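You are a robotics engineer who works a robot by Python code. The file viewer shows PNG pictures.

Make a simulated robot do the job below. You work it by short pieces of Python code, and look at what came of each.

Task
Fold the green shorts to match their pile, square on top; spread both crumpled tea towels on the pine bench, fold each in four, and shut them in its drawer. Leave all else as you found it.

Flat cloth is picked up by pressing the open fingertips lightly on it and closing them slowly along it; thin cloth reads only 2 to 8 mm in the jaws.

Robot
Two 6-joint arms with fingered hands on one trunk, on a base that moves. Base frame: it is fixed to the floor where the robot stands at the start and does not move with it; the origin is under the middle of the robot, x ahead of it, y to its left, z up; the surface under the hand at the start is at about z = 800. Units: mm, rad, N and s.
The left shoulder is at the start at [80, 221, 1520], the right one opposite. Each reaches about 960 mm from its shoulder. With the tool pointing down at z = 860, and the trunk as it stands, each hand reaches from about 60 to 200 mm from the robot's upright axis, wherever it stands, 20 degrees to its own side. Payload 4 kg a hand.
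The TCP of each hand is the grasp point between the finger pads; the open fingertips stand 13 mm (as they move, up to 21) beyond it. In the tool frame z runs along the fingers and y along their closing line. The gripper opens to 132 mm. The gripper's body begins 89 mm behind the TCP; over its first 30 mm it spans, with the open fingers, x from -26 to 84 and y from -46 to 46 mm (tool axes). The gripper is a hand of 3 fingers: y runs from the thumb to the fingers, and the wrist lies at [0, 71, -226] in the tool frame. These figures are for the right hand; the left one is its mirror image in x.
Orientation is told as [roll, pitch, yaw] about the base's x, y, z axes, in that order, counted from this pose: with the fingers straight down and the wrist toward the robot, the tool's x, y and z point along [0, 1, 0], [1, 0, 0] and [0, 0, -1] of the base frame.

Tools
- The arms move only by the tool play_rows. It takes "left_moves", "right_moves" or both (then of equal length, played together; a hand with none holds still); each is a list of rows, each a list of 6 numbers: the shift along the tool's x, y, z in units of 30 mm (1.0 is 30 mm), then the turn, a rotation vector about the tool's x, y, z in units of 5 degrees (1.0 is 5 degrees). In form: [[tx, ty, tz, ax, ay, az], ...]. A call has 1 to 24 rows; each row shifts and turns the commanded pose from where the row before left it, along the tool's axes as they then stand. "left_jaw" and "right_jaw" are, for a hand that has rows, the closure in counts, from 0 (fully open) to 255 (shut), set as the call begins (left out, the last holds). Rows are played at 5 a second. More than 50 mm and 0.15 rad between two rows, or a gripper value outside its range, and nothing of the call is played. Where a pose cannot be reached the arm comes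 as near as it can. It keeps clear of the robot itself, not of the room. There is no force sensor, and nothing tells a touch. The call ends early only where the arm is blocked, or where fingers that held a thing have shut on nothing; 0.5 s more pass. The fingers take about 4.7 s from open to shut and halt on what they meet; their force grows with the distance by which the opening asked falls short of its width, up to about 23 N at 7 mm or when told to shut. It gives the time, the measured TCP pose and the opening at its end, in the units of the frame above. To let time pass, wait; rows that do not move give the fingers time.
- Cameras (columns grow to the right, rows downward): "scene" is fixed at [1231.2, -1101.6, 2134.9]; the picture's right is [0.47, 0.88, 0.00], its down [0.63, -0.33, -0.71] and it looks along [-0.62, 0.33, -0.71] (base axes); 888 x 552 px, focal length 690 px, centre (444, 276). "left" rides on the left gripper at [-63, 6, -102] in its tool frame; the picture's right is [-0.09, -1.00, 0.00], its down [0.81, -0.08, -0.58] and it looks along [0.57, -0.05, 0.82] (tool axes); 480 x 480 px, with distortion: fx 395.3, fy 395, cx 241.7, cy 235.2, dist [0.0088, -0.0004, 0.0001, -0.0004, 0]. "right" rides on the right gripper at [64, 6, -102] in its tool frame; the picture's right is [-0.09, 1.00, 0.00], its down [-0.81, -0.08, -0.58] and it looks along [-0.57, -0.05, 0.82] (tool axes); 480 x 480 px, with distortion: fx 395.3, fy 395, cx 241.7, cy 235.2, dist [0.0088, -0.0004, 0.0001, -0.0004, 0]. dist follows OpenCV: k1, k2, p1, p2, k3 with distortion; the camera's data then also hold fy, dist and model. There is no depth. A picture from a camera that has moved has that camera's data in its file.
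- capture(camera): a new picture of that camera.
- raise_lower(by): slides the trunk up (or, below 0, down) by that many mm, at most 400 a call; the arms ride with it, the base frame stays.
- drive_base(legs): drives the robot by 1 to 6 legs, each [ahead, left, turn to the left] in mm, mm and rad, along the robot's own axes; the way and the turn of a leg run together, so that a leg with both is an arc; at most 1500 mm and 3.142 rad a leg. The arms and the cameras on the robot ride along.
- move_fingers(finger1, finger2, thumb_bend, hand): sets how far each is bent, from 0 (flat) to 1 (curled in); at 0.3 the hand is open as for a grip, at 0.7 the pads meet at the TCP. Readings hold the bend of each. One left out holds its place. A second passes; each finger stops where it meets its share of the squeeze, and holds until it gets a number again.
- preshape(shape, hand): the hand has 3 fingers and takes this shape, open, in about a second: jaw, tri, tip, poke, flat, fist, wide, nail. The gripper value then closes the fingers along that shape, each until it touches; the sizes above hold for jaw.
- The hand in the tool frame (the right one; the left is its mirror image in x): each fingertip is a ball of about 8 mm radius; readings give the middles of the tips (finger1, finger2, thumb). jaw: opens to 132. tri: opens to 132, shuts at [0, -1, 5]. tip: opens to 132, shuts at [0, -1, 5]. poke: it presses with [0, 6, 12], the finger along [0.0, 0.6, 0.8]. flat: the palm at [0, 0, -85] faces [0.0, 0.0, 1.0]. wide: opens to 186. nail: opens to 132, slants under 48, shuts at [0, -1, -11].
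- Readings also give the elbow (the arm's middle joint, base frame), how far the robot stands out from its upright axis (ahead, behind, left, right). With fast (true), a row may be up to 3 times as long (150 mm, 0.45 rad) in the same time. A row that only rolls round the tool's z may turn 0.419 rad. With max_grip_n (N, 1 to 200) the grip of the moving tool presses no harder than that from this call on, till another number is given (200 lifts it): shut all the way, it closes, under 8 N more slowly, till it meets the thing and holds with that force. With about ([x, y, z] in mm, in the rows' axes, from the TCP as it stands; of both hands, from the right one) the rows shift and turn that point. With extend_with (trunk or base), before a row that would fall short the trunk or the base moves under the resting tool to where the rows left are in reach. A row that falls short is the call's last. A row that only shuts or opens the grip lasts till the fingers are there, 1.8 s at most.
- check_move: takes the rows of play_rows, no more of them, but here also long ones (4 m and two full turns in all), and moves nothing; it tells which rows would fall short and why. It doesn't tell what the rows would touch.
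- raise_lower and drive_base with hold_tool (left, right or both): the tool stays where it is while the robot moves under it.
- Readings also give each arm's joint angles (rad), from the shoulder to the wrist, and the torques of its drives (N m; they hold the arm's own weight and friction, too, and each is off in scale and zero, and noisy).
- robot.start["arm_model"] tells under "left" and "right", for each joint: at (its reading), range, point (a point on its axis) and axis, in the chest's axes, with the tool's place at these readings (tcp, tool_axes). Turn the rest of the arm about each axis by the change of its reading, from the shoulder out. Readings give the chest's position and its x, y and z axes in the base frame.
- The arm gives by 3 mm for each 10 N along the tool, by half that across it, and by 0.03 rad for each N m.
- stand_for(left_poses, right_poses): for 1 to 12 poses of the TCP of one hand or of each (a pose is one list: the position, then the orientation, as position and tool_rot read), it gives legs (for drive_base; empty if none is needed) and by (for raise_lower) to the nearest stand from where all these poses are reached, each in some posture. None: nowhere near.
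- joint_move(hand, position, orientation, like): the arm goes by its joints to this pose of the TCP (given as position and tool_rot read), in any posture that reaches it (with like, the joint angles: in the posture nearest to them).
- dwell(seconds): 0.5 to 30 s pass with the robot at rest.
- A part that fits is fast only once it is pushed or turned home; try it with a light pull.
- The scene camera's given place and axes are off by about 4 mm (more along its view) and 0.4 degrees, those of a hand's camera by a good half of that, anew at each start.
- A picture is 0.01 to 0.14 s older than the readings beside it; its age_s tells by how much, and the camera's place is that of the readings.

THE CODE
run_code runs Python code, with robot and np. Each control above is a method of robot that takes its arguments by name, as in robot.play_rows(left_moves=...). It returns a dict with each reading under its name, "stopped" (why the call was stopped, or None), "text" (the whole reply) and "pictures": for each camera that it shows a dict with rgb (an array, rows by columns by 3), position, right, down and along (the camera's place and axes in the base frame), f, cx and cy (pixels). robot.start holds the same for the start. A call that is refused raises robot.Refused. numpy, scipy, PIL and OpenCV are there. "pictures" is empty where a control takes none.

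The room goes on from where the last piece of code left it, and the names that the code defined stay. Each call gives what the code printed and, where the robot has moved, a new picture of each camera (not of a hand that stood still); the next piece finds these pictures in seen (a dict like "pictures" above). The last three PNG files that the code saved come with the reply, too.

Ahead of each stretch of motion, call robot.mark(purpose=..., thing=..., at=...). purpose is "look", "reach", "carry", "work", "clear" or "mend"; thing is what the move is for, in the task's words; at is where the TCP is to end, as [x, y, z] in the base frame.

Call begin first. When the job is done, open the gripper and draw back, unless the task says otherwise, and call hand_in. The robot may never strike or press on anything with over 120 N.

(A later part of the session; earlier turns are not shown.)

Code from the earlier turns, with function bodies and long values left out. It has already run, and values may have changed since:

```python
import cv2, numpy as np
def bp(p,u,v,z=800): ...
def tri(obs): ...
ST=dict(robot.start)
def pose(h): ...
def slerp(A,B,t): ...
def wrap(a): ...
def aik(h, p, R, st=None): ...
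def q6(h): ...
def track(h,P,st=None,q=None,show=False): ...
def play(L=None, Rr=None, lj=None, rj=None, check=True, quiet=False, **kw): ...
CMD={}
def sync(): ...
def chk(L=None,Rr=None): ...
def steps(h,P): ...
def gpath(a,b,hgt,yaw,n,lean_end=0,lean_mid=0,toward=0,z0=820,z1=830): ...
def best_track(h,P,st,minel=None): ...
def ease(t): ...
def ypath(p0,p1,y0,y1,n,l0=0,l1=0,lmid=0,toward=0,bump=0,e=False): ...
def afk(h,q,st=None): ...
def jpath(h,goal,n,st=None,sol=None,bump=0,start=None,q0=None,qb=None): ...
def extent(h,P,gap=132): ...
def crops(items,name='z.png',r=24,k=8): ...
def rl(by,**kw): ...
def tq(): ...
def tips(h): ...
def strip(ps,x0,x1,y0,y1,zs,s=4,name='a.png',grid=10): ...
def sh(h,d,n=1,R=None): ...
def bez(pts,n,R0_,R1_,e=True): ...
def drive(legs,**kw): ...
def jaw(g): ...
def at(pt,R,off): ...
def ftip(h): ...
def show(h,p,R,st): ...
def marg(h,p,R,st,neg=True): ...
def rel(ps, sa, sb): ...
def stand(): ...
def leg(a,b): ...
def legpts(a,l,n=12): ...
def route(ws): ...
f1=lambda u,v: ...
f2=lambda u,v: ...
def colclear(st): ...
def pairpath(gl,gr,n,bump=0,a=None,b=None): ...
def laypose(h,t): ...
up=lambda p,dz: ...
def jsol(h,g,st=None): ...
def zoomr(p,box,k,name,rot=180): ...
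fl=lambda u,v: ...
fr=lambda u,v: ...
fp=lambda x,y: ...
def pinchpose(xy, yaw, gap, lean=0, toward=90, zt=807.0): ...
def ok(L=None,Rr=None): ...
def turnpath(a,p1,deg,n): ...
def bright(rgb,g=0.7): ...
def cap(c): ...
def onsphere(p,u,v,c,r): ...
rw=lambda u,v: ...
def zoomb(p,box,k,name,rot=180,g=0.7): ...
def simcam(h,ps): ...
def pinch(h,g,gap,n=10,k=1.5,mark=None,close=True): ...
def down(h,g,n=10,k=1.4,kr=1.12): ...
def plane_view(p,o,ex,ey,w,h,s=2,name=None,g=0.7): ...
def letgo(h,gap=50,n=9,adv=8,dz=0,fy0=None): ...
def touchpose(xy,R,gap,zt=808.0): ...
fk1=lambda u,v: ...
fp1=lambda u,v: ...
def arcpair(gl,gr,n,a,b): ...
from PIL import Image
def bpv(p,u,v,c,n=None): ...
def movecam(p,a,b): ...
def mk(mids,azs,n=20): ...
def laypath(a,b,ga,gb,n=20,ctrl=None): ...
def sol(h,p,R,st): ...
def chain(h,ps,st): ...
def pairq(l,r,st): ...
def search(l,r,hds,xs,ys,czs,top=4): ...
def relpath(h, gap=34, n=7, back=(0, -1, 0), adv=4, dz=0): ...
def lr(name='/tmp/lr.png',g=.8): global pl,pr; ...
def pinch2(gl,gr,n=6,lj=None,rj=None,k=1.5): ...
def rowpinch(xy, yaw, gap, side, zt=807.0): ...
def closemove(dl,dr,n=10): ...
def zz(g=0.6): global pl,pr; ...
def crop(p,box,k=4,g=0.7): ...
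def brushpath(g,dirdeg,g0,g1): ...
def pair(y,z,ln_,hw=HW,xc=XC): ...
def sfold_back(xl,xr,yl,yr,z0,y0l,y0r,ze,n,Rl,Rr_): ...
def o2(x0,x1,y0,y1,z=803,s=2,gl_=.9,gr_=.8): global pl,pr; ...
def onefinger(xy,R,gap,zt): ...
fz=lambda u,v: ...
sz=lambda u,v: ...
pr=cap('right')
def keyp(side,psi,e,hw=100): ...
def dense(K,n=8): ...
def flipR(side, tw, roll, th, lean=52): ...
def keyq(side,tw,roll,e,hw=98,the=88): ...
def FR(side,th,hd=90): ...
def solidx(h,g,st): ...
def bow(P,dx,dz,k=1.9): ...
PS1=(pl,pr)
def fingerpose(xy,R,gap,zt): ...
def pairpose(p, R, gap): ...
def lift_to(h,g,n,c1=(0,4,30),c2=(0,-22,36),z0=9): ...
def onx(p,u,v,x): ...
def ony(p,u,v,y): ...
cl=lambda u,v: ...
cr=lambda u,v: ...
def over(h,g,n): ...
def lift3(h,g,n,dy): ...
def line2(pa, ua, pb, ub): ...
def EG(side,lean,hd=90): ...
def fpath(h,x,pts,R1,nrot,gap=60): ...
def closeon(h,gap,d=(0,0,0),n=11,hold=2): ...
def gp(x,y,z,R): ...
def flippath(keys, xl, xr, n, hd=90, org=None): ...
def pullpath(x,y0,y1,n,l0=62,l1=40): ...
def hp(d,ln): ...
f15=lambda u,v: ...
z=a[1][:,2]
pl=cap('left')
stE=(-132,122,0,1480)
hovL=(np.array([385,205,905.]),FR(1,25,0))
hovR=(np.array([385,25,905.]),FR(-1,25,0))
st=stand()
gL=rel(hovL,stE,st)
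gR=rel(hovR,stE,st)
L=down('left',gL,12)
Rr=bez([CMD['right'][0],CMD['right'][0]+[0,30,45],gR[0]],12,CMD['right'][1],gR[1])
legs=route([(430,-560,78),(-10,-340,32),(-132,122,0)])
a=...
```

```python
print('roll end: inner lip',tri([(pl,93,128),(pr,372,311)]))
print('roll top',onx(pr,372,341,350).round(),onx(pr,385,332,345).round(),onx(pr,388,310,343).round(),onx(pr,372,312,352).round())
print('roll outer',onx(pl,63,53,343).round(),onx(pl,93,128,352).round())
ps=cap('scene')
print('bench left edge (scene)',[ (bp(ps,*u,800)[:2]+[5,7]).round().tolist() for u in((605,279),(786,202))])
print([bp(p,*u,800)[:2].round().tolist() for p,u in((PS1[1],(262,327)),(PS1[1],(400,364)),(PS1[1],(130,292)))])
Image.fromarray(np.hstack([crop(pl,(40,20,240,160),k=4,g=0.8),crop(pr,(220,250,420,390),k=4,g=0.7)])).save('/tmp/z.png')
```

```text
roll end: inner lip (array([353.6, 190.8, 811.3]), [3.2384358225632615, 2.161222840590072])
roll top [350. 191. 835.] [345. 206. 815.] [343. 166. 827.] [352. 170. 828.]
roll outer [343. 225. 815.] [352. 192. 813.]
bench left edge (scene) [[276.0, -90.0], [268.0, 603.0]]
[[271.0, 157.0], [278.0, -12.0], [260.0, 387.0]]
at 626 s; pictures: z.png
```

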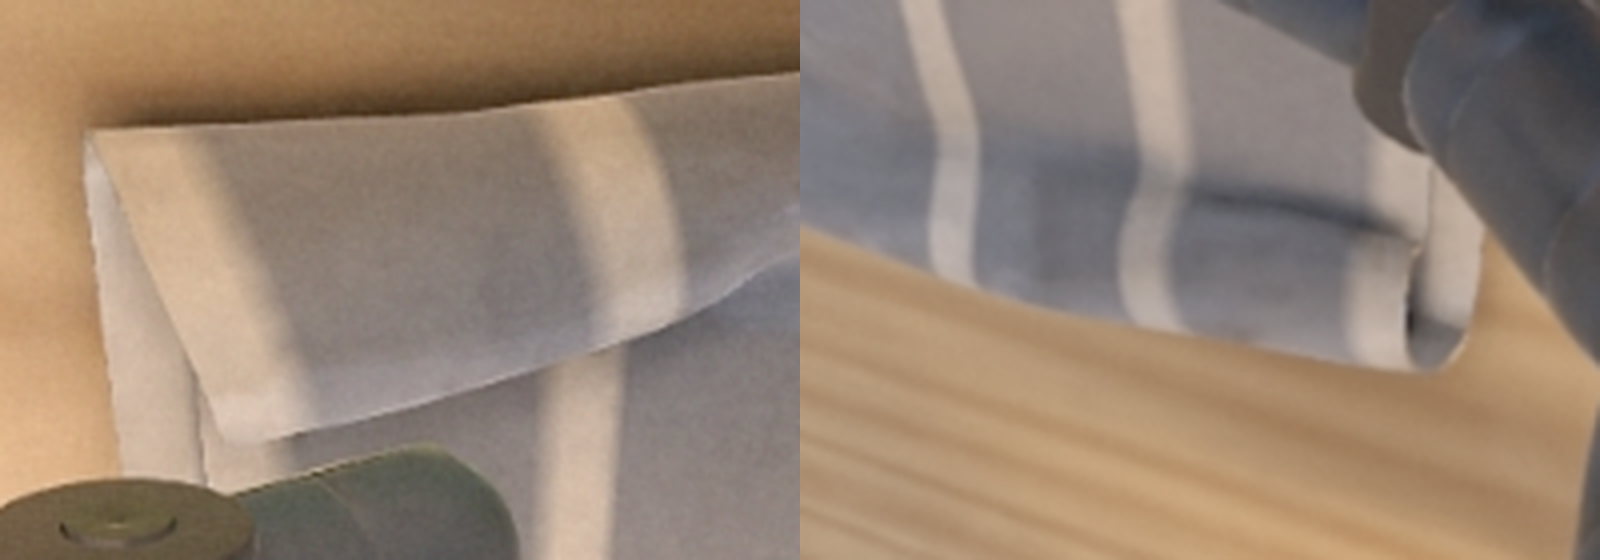

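```python
RlE,RrE=FR(1,25,0),FR(-1,25,0)
s0=fingerpose((374,176),RlE,44,818); s1=fingerpose((374,229),RlE,44,816.5)
t0=fingerpose((394,15),RrE,44,811.0)
L=down('left',s0,9)+[(s0[0]+(s1[0]-s0[0])*ease(i/7),RlE) for i in range(1,8)]
Rr=down('right',t0,16,k=1.8)
print(min(pairq(a,b,stand())[2] for a,b in zip(L,Rr)),min(np.linalg.norm(a[0]-b[0]) for a,b in zip(L,Rr)))
if ok(L,Rr):
    robot.mark(purpose='work',thing='striped tea towel',at=[float(v) for v in s1[0]])
    play(L,Rr); print(tips('left'),tips('right')); lr(); o2(260,700,-40,300,z=804,s=2)
```

```text
173.40271196343335 145.84836021138784
left [398.7 219.1 835.8] [   8.8   25.9 -174.2] gap 43.7 q [-0.37, -0.15, 0.0, 1.55, -0.92, -0.41, -1.97]
right [417.8  22.3 830.1] [ -9.   25.8 174. ] gap 44.0 q [-0.3, -0.11, 0.0, 1.49, -0.83, -0.34, -2.08]
base [-134.4, 129.8, -0.004] chest [-133.7, 132.0, 1480.5] t 630.4
left err [ 0.4 -1.2 -0.1] ang 0.005
right err [-0.5 -1.4 -0.3] ang 0.008
[[373.8 227.7 816.2]
 [374.9 204.4 819.3]
 [428.6 221.9 845.7]] [[393.7  13.4 810.7]
 [392.8  38.  814.2]
 [447.2  19.5 839.5]]
at 630 s; pictures: scene, right, left, lr.png, o.png
```

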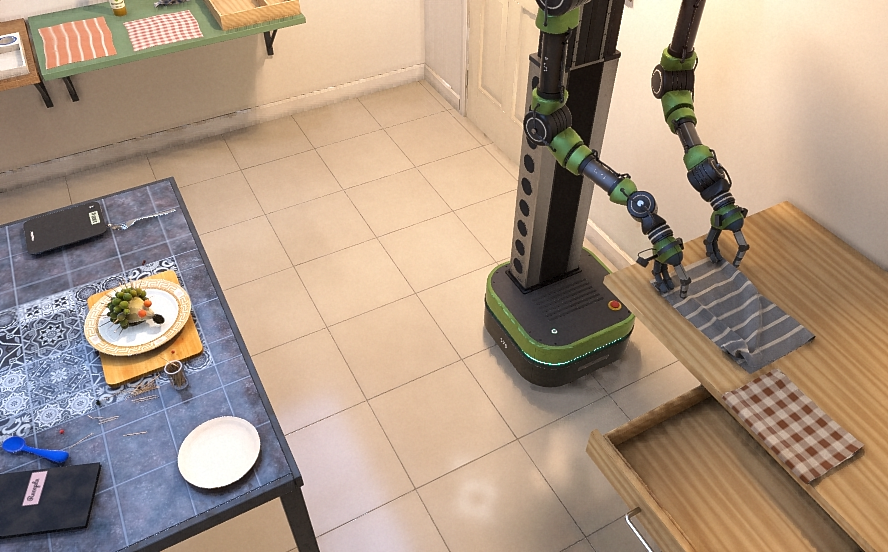

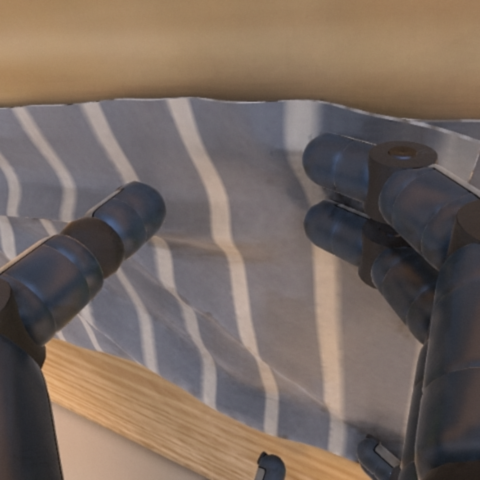

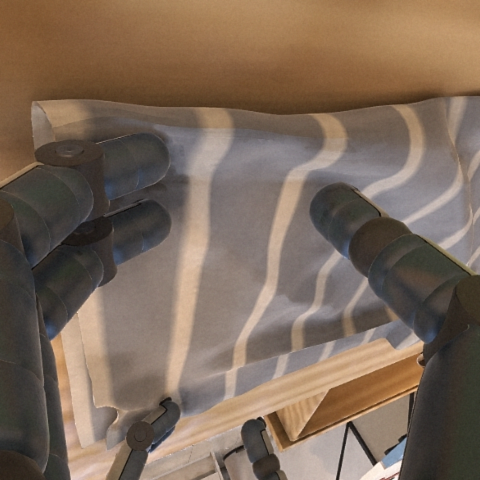

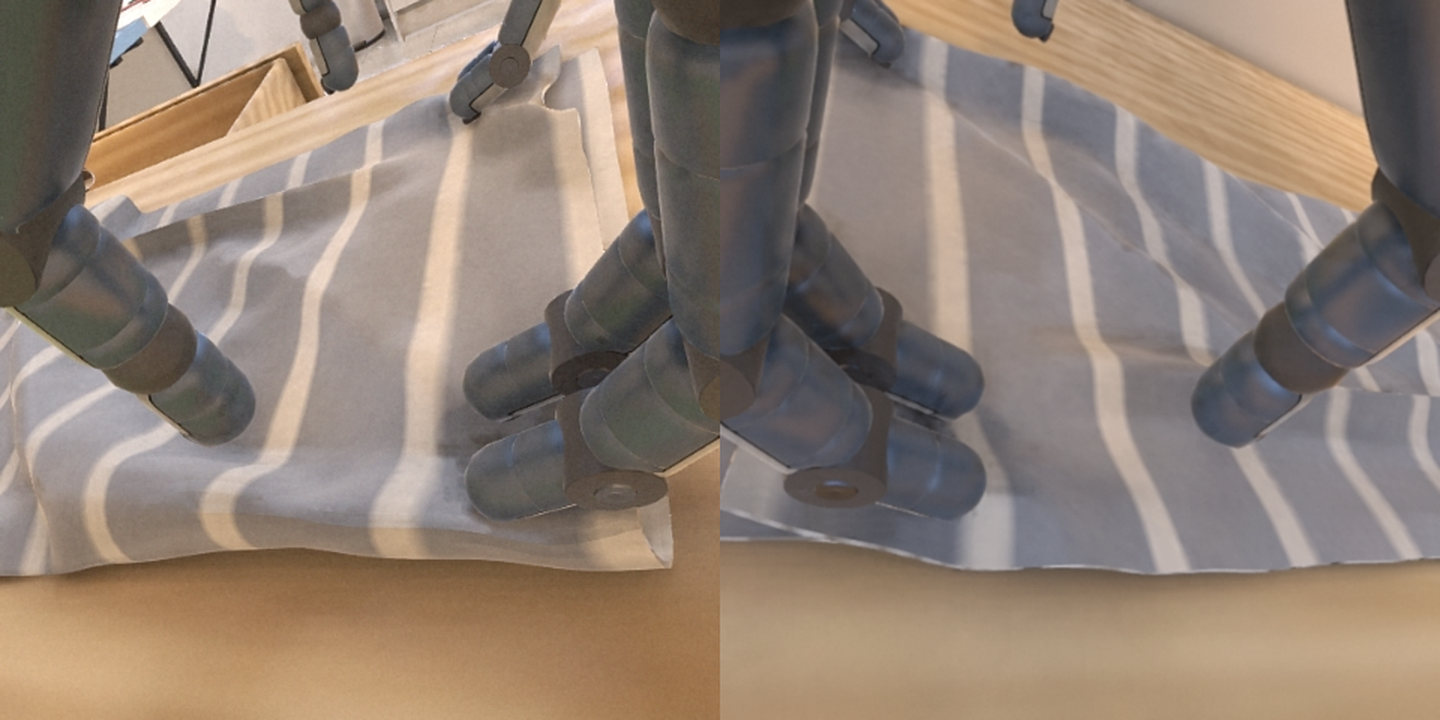

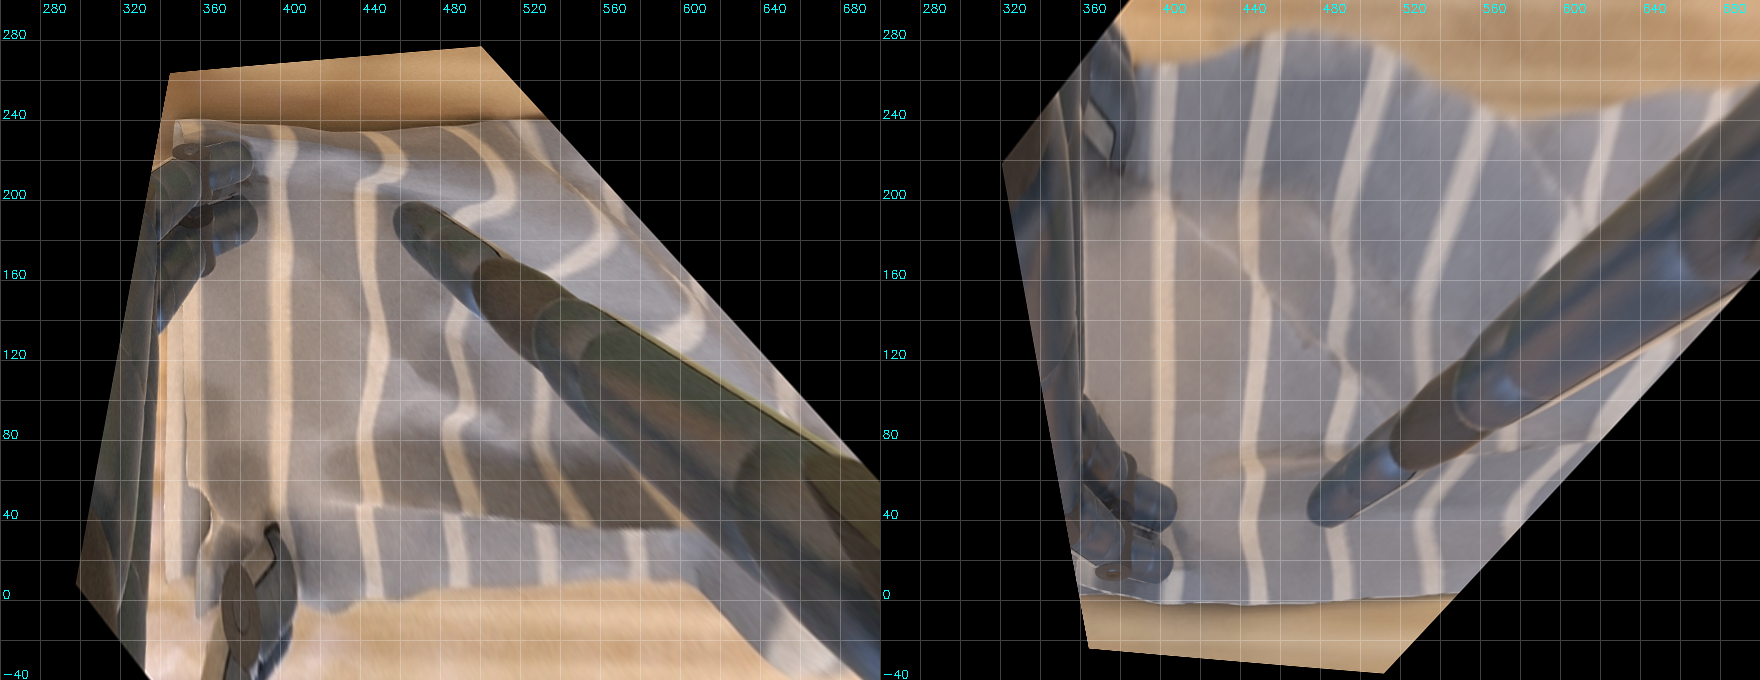

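```python
fl=lambda x,y,z:fingerpose((x,y),RlE,44,z); fr=lambda x,y,z:fingerpose((x,y),RrE,44,z)
L=[fl(375,229,822),fl(380,225,827),fl(387,220,824),fl(388,222,817),fl(388,225,811.5),fl(388,226,809.2)]
Rr=[fr(393,15,811.6),fr(390,15,811.7),fr(386,15,811.7),fr(383,15,811.7),fr(382,15,810.5),fr(382,15,809.2)]
n=12
L+=[fl(388-96*ease(i/n),226,809.0) for i in range(1,n+1)]; Rr+=[fr(382-96*ease(i/n),15,809.0) for i in range(1,n+1)]
if ok(L,Rr):
    robot.mark(purpose='work',thing='striped tea towel',at=[float(v) for v in L[-1][0]])
    play(L,Rr); print(tips('left'),tips('right')); lr(); o2(200,640,-100,300,z=801,s=2)
    ps=cap('scene'); Image.fromarray(crop(ps,(590,220,810,380),k=5,g=0.8)).save('/tmp/z2.png')
```

```text
left [316.4 215.4 829.1] [   8.7   25.9 -174.3] gap 44.3 q [-0.52, -0.33, 0.0, 1.67, -1.13, -0.5, -1.7]
right [309.6  22.4 829.4] [ -8.9  25.8 174. ] gap 44.0 q [-0.44, -0.37, 0.0, 1.7, -1.09, -0.42, -1.77]
base [-134.4, 129.8, -0.004] chest [-134.9, 132.0, 1480.5] t 634.7
left err [ 0.1 -1.9  0.7] ang 0.004
right err [-0.7 -1.3  1. ] ang 0.008
[[291.5 224.1 809.5]
 [292.5 200.7 812.5]
 [346.3 218.1 839. ]] [[284.8  13.4 810.2]
 [284.6  38.1 813.5]
 [339.   19.6 838.8]]
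at 635 s; pictures: scene, right, left, lr.png, o.png, z2.png
```

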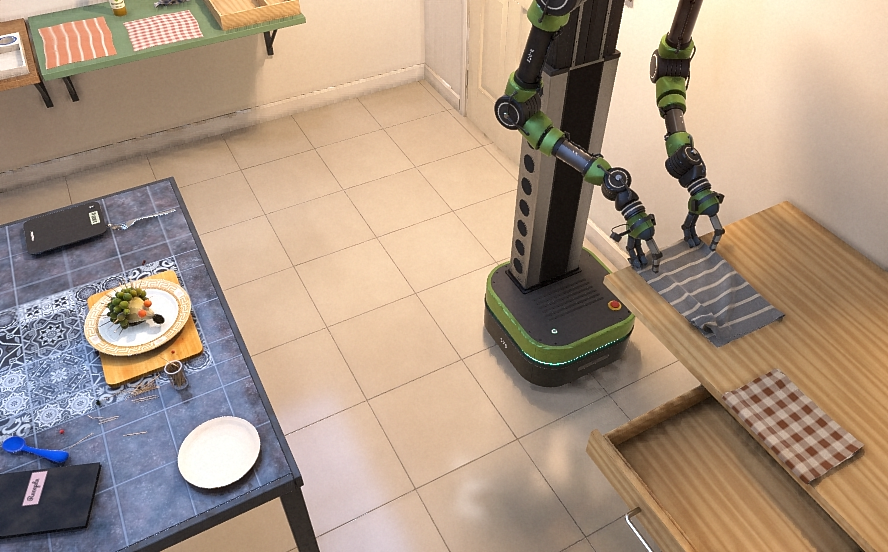

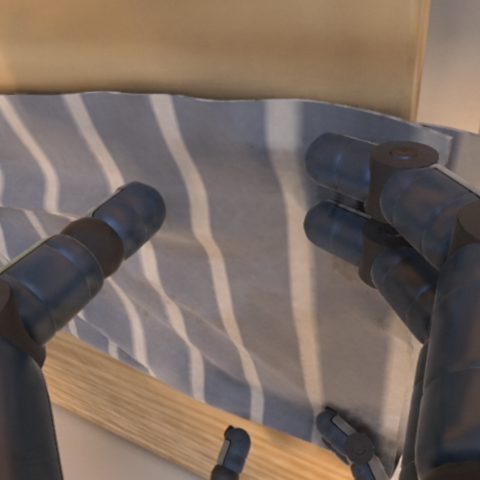

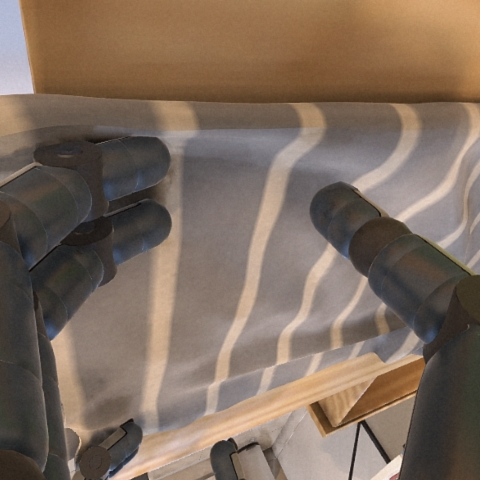

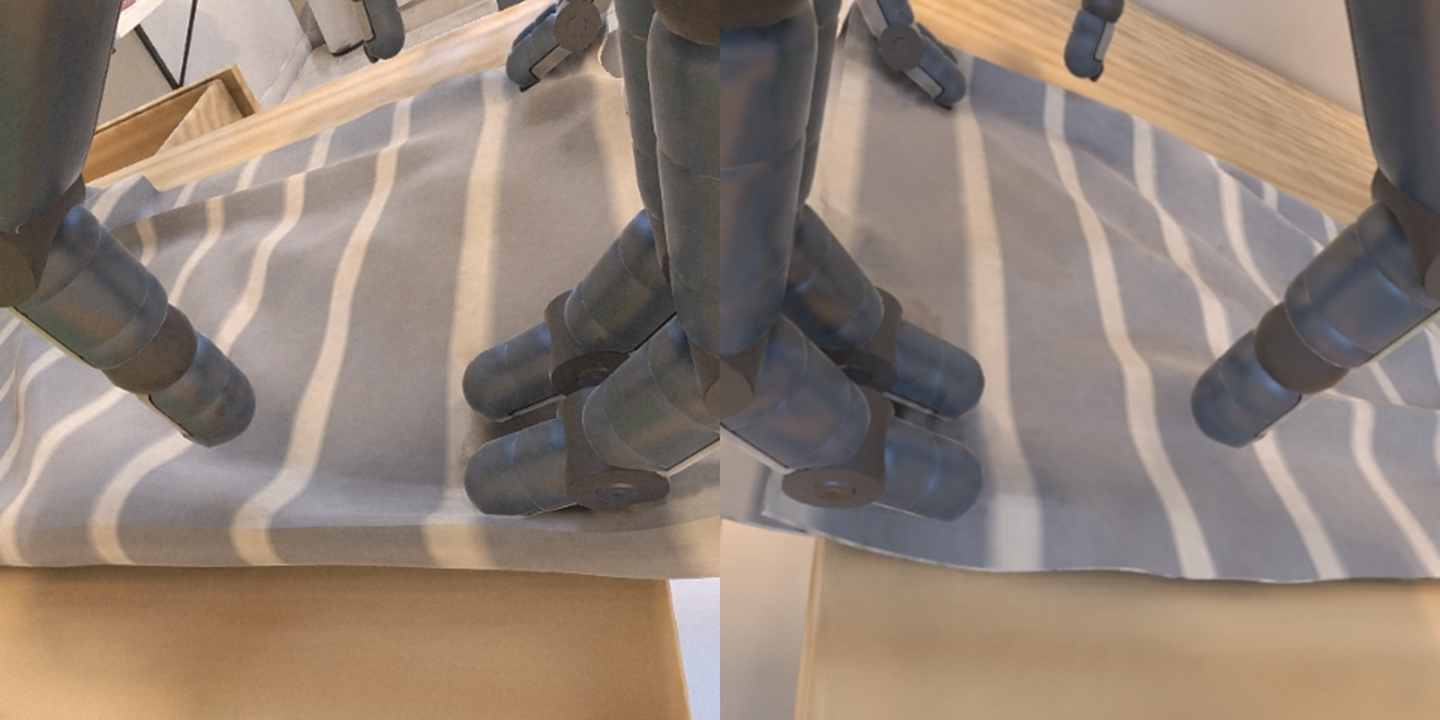

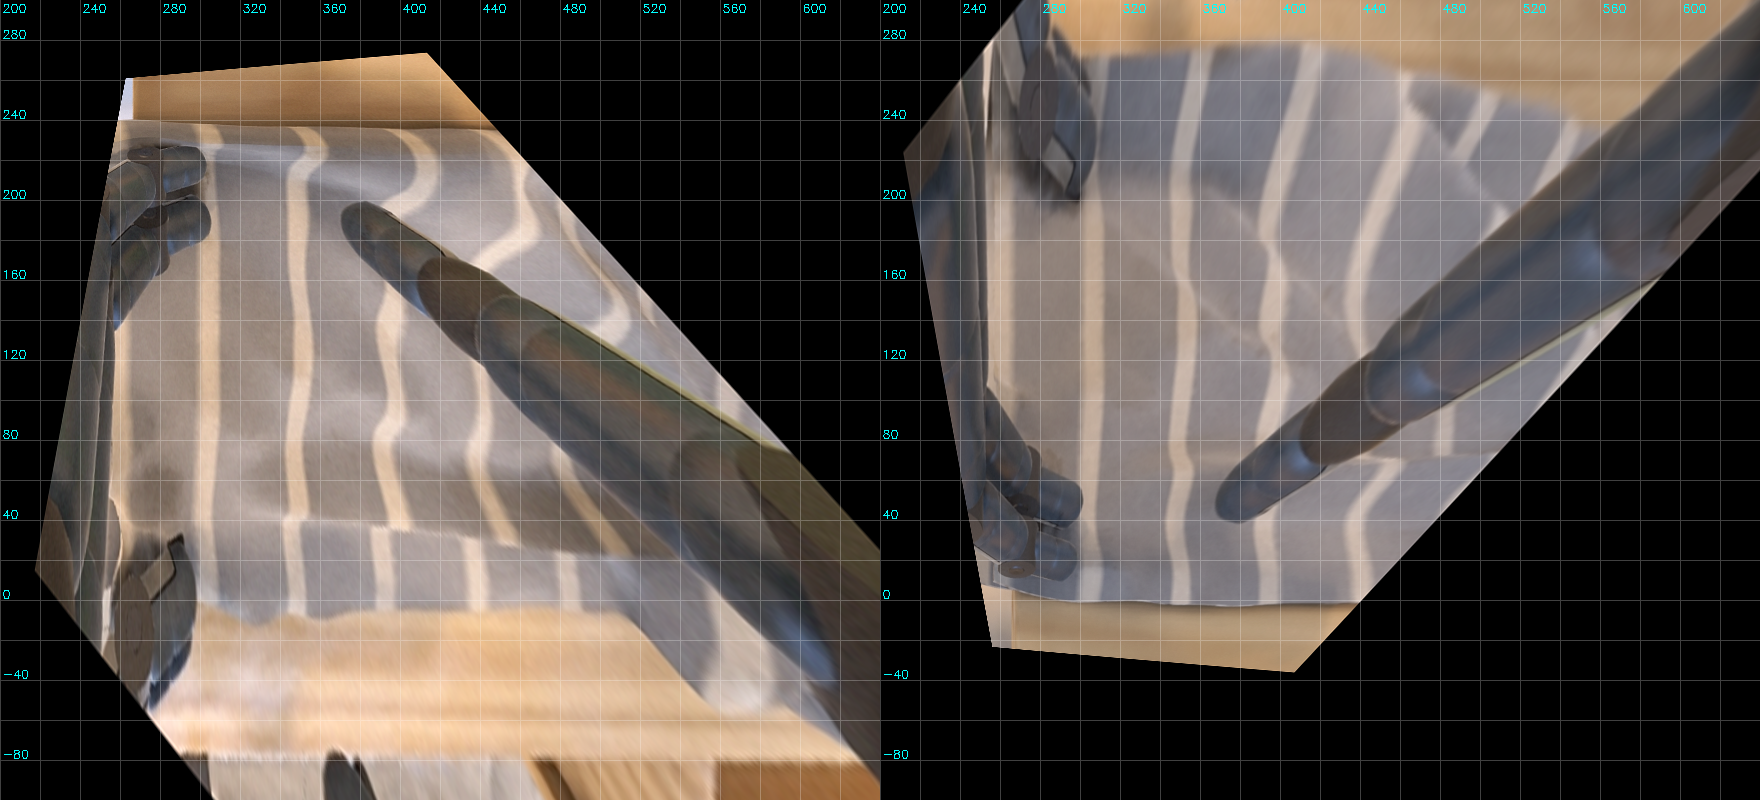

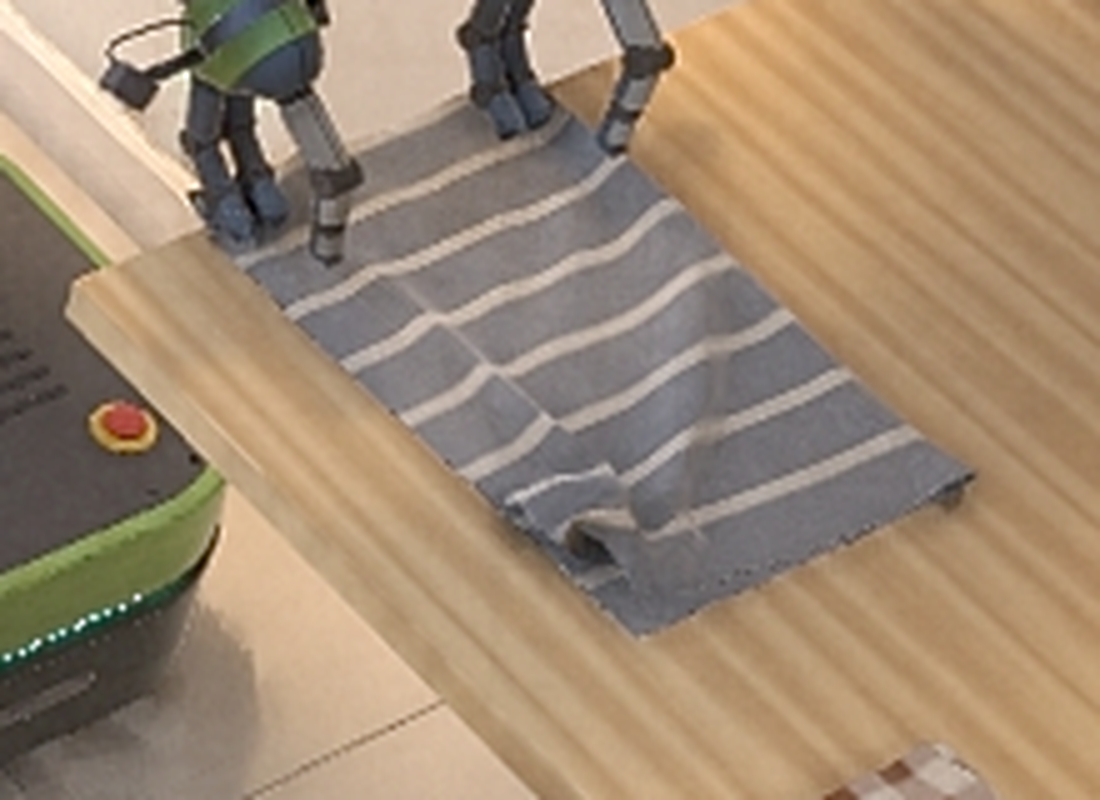

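```python
L=[fl(292-19*ease(i/4),226,809.0) for i in range(1,5)]; Rr=[fr(286-15.5*ease(i/4),15,809.0) for i in range(1,5)]
aL=pairpose((216,216,775),EG(1,62,0),60); aR=pairpose((216,27,775),EG(-1,62,0),60)
play(L,Rr,quiet=True)
def lift4(h,g,n):
    a0=CMD[h]; a=up(a0,20)
    return [up(a0,8),a]+bez([a[0],a[0]+[-8,0,22],g[0]+[-22,0,50],g[0]],n,a[1],g[1])
L=lift4('left',aL,11); Rr=lift4('right',aR,11)
print([ (R@np.array([0,37.5,5.4])+p)[[0,2]].round().tolist() for p,R in L],track('left',L),track('right',Rr))
if ok(L,Rr):
    robot.mark(purpose='reach',thing='striped tea towel',at=[float(v) for v in aL[0]])
    play(L[:2],Rr[:2],quiet=True)
    play(L[2:],Rr[2:],lj=jaw(60),rj=jaw(60)); print(tips('left'),tips('right')); lr()
    ps=cap('scene'); Image.fromarray(crop(ps,(590,220,810,380),k=5,g=0.8)).save('/tmp/z2.png')
```

```text
[[266.0, 815.0], [266.0, 827.0], [264.0, 830.0], [258.0, 832.0], [250.0, 833.0], [240.0, 831.0], [229.0, 828.0], [219.0, 821.0], [211.0, 812.0], [208.0, 801.0], [208.0, 790.0], [212.0, 781.0], [216.0, 775.0]] (np.float64(0.5582732287636325), np.float64(0.15423401037294182), array([-1.2, -0.3,  1.2, -2. , -1.4, -0.8])) (np.float64(0.6047055606126324), np.float64(0.1849668355070908), array([-1.1, -0.4,  1.2, -2. , -1.4, -0.7]))
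left [229.9 213.8 810.7] [  0.2  61.9 180. ] gap 59.1 q [-1.21, -0.32, 0.0, 1.15, -1.97, -1.45, -0.77]
right [229.1  25.1 810.8] [ -0.4  61.9 179.5] gap 59.9 q [-1.14, -0.36, 0.0, 1.18, -2.02, -1.41, -0.73]
base [-134.4, 129.8, -0.004] chest [-135.0, 131.9, 1480.5] t 640.8
left err [ 1.1 -2.2  0.1] ang 0.004
right err [ 0.3 -1.9  0.2] ang 0.005
[[217.  225.9 774.2]
 [216.8 201.7 776. ]
 [251.3 213.3 843.4]] [[216.6  13.4 775.7]
 [215.   37.4 776.1]
 [251.5  25.6 843.3]]
at 641 s; pictures: scene, right, left, lr.png, z2.png
```

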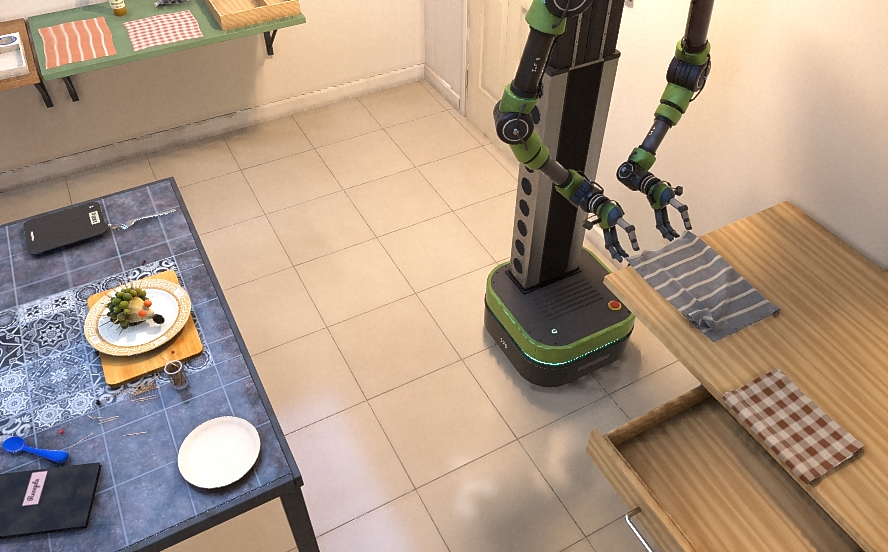

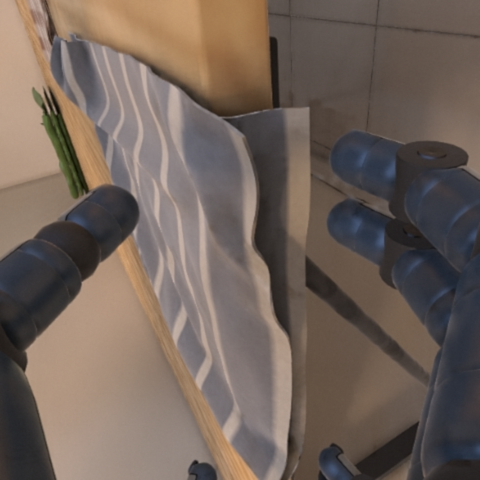

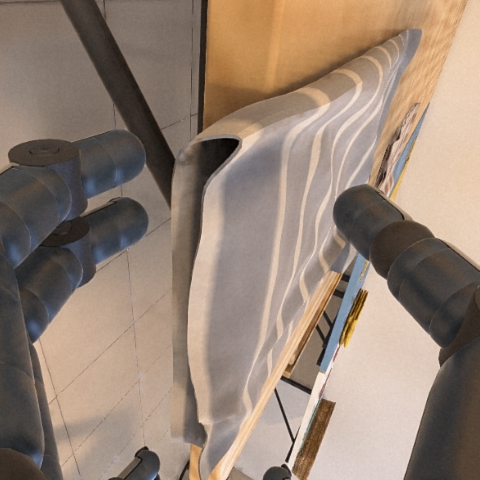

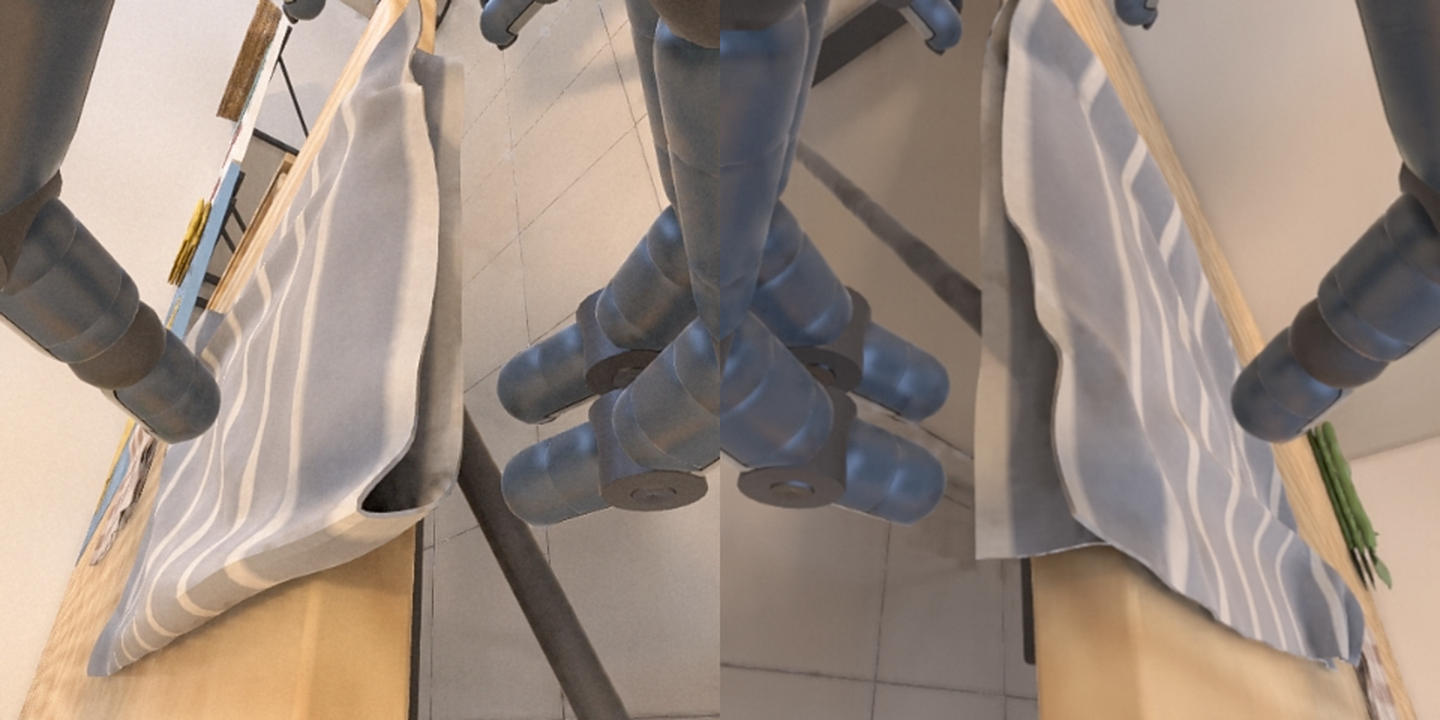

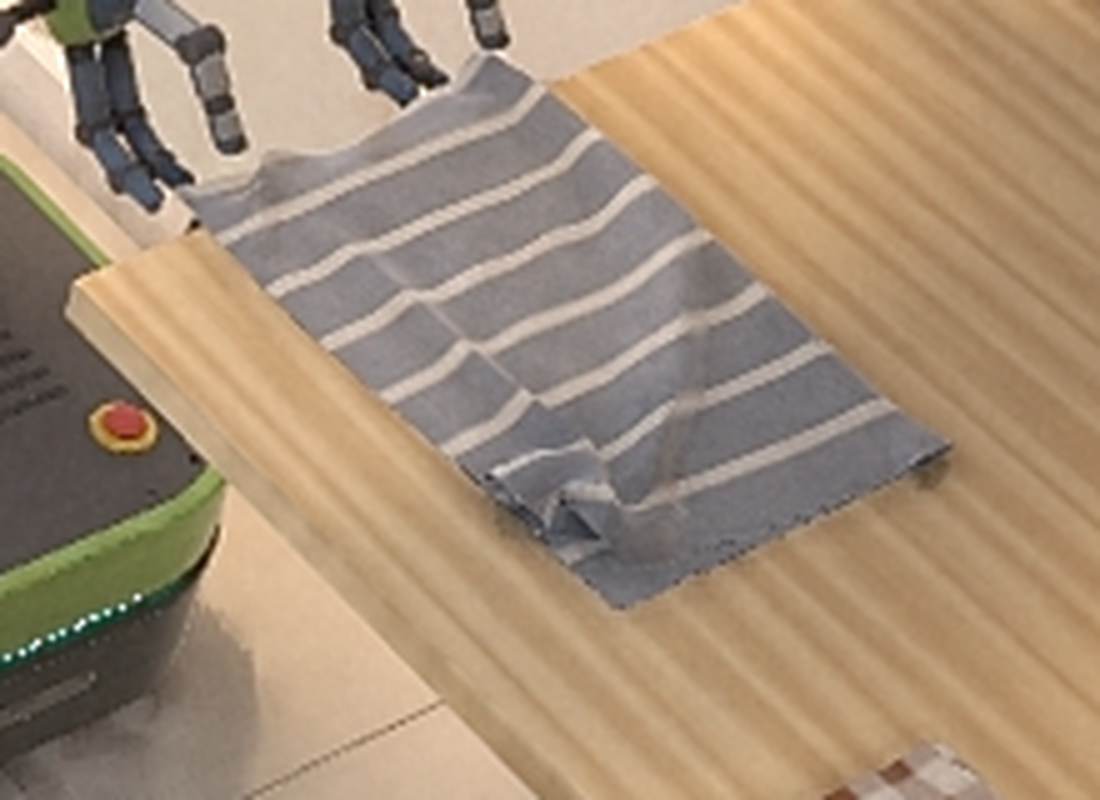

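```python
print('R bottom corner',tri([(pr,309.5,107),(pl,171.5,441)]))
print('R top corner',tri([(pr,244,134),(pl,205,445)]))
print('R bottom edge',[ony(pr,*u,y).round().tolist() for u,y in(((309.5,107),6),((308,170),25),((306,240),55))])
print('R top edge',[ony(pr,*u,y).round().tolist() for u,y in(((244,134),6),((256,175),20),((257,245),50))])
print('L loop',[ony(pl,*u,y).round().tolist() for u,y in(((195,142),240),((176,160),236),((172,200),220),((172,300),170),((240,143),236),((207,185),215),((197,250),190))])
print('bench lower edge',[onx(p,*u,266)[1:].round(1).tolist() for p,u in((pl,(206,20)),(pl,(204,100)),(pr,(268,20)),(pr,(272,100)))])
Image.fromarray(np.hstack([crop(pl,(140,90,300,480),k=3,g=0.7),crop(pr,(190,80,350,470),k=3,g=0.7)])).save('/tmp/z.png')
```

```text
R bottom corner (array([248.7,   7. , 769.9]), [1.3292602517295944, 0.6756523464904709])
R top corner (array([255.6,  12.8, 792.4]), [2.5223216468751275, 1.3303912752900178])
R bottom edge [[246.0, 6.0, 772.0], [239.0, 25.0, 778.0], [239.0, 55.0, 779.0]]
R top edge [[240.0, 6.0, 801.0], [238.0, 20.0, 799.0], [241.0, 50.0, 799.0]]
L loop [[214.0, 240.0, 804.0], [210.0, 236.0, 801.0], [215.0, 220.0, 796.0], [224.0, 170.0, 789.0], [229.0, 236.0, 808.0], [237.0, 215.0, 794.0], [233.0, 190.0, 793.0]]
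bench lower edge [[258.6, 773.2], [231.9, 773.6], [-19.6, 775.1], [7.2, 775.1]]
at 641 s; pictures: z.png
```

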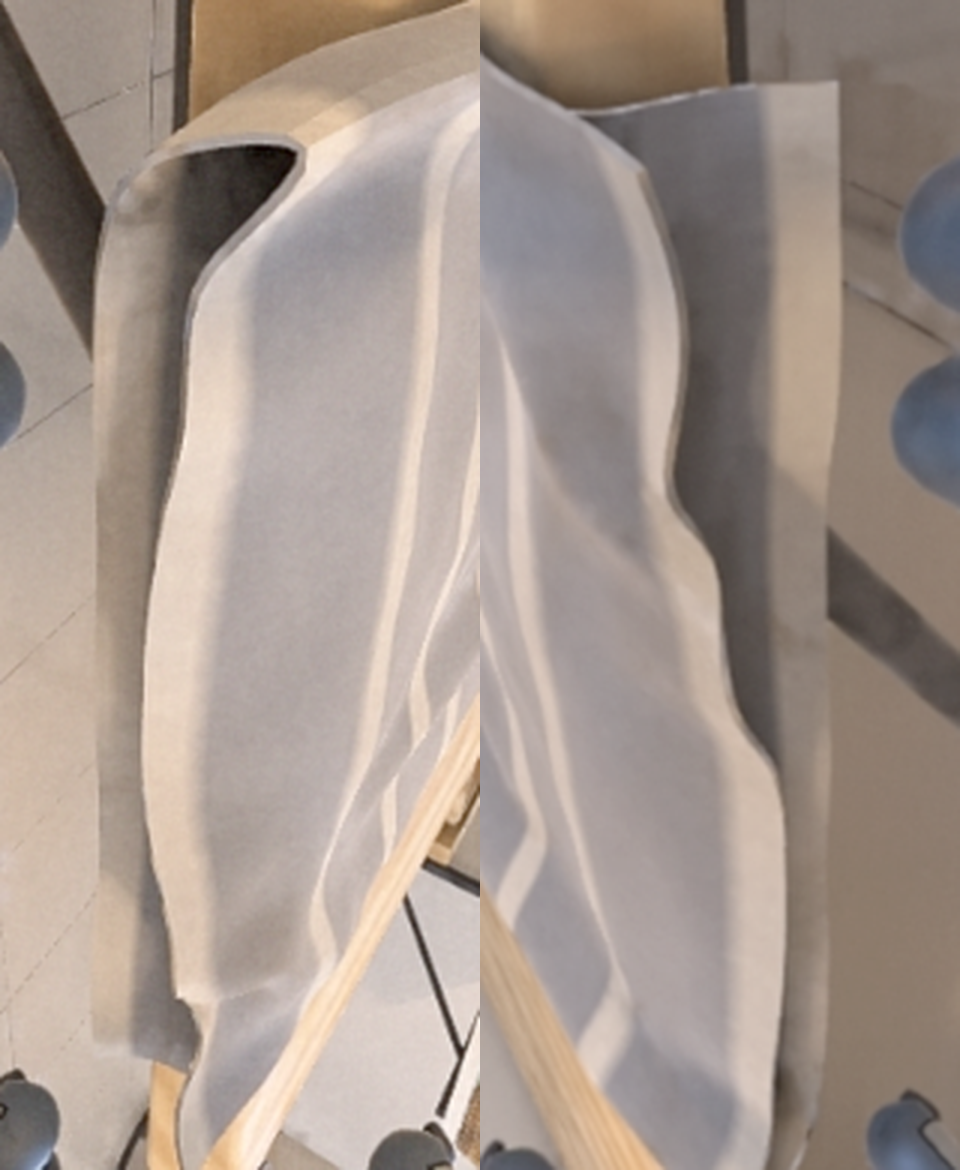

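```python
def fpath0(h,y,pts,R1,nrot,gap=60):
    R0_=CMD[h][1]; return [pairpose((x,y,z),slerp(R0_,R1,min(1,(i+1)/nrot)),gap) for i,(x,z) in enumerate(pts)]
ptsL=[(220,769),(229,764),(241,762),(251,763),(255,767),(255,773),(254,780),(253,787),(253,794),(254,799),(255,802)]
ptsR=[(220,767),(229,760),(241,757.5),(251,758),(255,762),(254.5,768),(252,775),(251,783),(252,791),(254,798),(255,802)]
L=fpath0('left',219,ptsL,EG(1,62,0),4); Rr=fpath0('right',29,ptsR,EG(-1,62,0),4)
print(track('left',L),track('right',Rr))
if ok(L,Rr):
    robot.mark(purpose='reach',thing='striped tea towel',at=[float(v) for v in L[-1][0]])
    play(L,Rr); print(tips('left'),tips('right')); lr()
```

```text
(np.float64(0.5715263546822893), np.float64(0.0697351152220056), array([-1. , -0.3,  1.3, -2.1, -1.2, -0.8])) (np.float64(0.605051339256064), np.float64(0.07224514461904541), array([-0.9, -0.4,  1.3, -2.2, -1.2, -0.7]))
left [269.1 216.7 837.6] [  0.2  61.8 180. ] gap 59.1 q [-0.97, -0.35, 0.0, 1.28, -2.12, -1.24, -0.78]
right [268.6  27.5 837.9] [ -0.2  62.  179.8] gap 59.9 q [-0.91, -0.37, 0.0, 1.3, -2.18, -1.2, -0.74]
base [-134.4, 129.8, -0.004] chest [-135.0, 131.9, 1480.5] t 643.5
left err [ 1.3 -2.3 -0. ] ang 0.004
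right err [ 0.8 -1.5  0.3] ang 0.002
[[256.2 228.8 801.1]
 [255.9 204.6 802.9]
 [290.6 216.2 870.2]] [[256.2  15.8 802.8]
 [254.5  39.8 803.2]
 [291.   28.1 870.4]]
at 643 s; pictures: scene, right, left, lr.png
```

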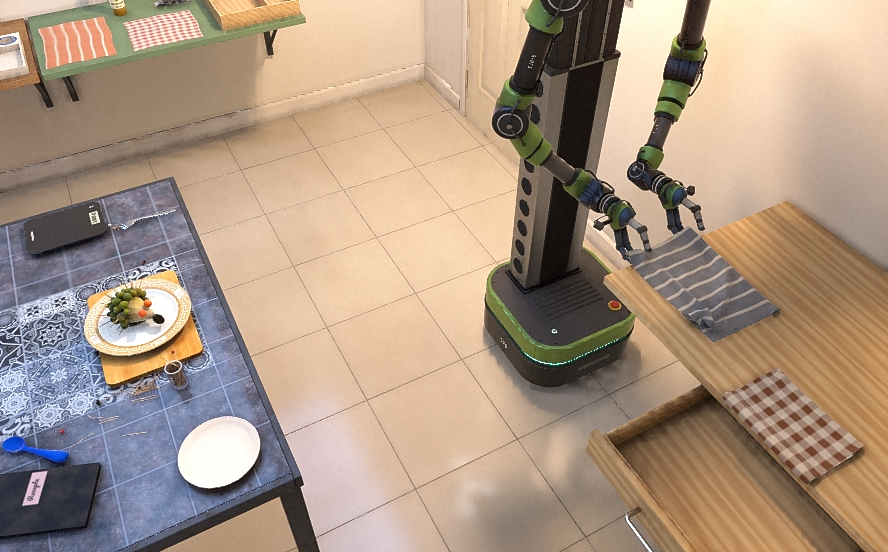

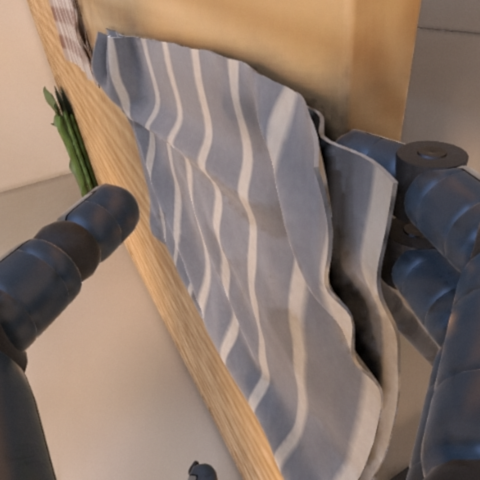

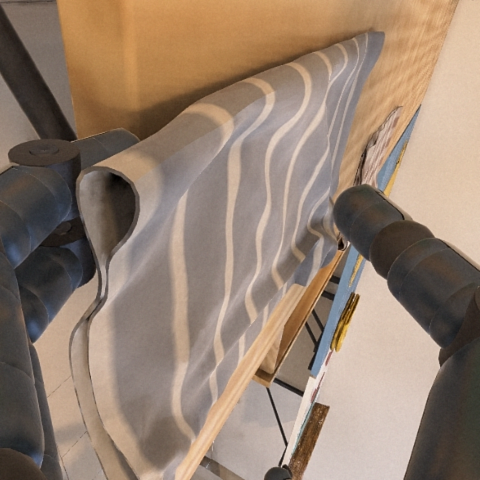

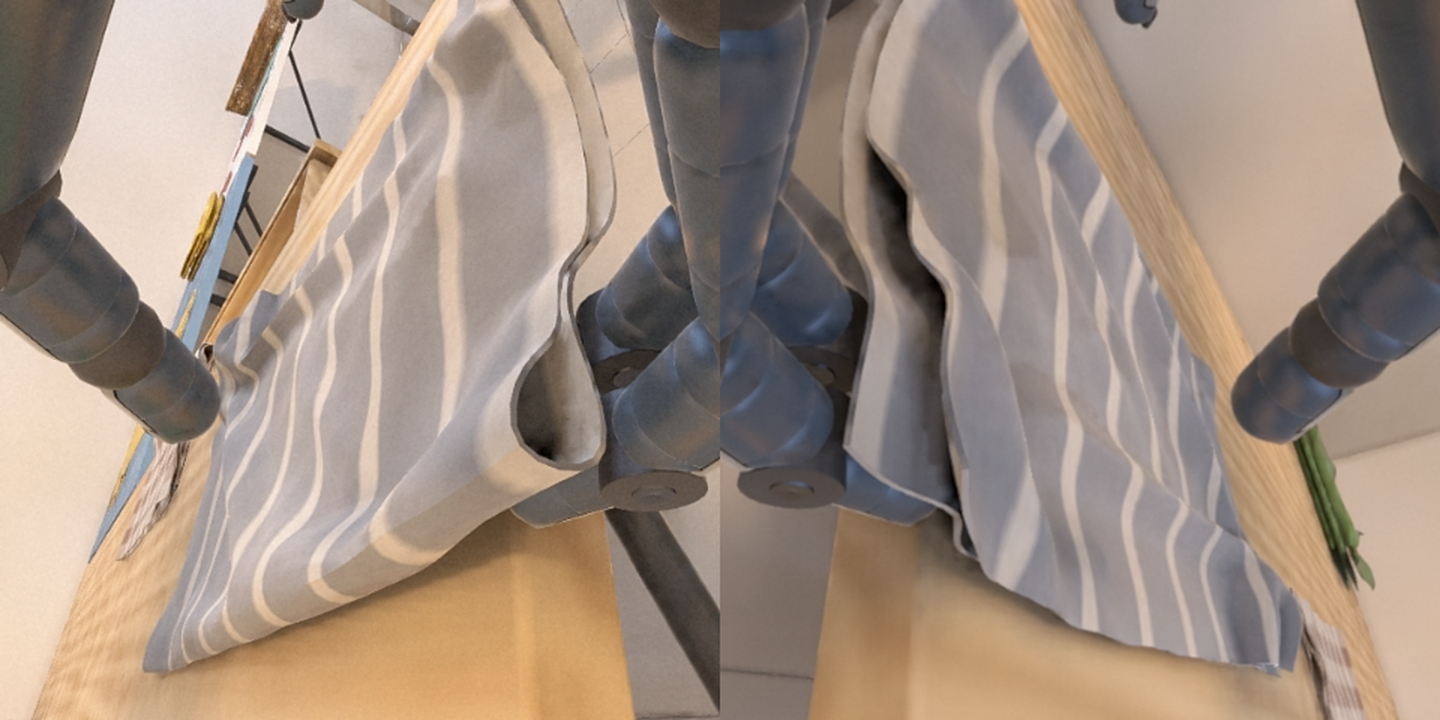

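```python
ps=cap('scene')
Image.fromarray(np.hstack([crop(pr,(230,60,420,330),k=4,g=0.7),np.array(Image.fromarray(crop(ps,(605,225,675,290),k=16,g=0.7)).resize((1163,1080)))])).save('/tmp/z.png')
for uv in((300,95),(320,150),(331,220),(327,270),(352,330),(397,182),(312,108)):
    print(uv,[ony(pr,*uv,y)[[0,2]].round().tolist() for y in(0,10,20,30,45,60)])
```

```text
(300, 95) [[276.0, 810.0], [304.0, 790.0], [333.0, 771.0], [361.0, 751.0], [404.0, 721.0], [446.0, 692.0]]
(320, 150) [[240.0, 830.0], [258.0, 816.0], [276.0, 802.0], [294.0, 788.0], [322.0, 767.0], [349.0, 746.0]]
(331, 220) [[217.0, 845.0], [229.0, 835.0], [240.0, 826.0], [252.0, 816.0], [270.0, 801.0], [287.0, 787.0]]
(327, 270) [[207.0, 853.0], [217.0, 846.0], [226.0, 838.0], [235.0, 831.0], [248.0, 820.0], [262.0, 808.0]]
(352, 330) [[198.0, 857.0], [204.0, 851.0], [210.0, 845.0], [217.0, 838.0], [226.0, 829.0], [236.0, 819.0]]
(397, 182) [[220.0, 828.0], [232.0, 814.0], [245.0, 799.0], [257.0, 784.0], [276.0, 763.0], [295.0, 741.0]]
(312, 108) [[264.0, 815.0], [289.0, 796.0], [314.0, 778.0], [338.0, 759.0], [376.0, 732.0], [413.0, 704.0]]
at 643 s; pictures: z.png
```

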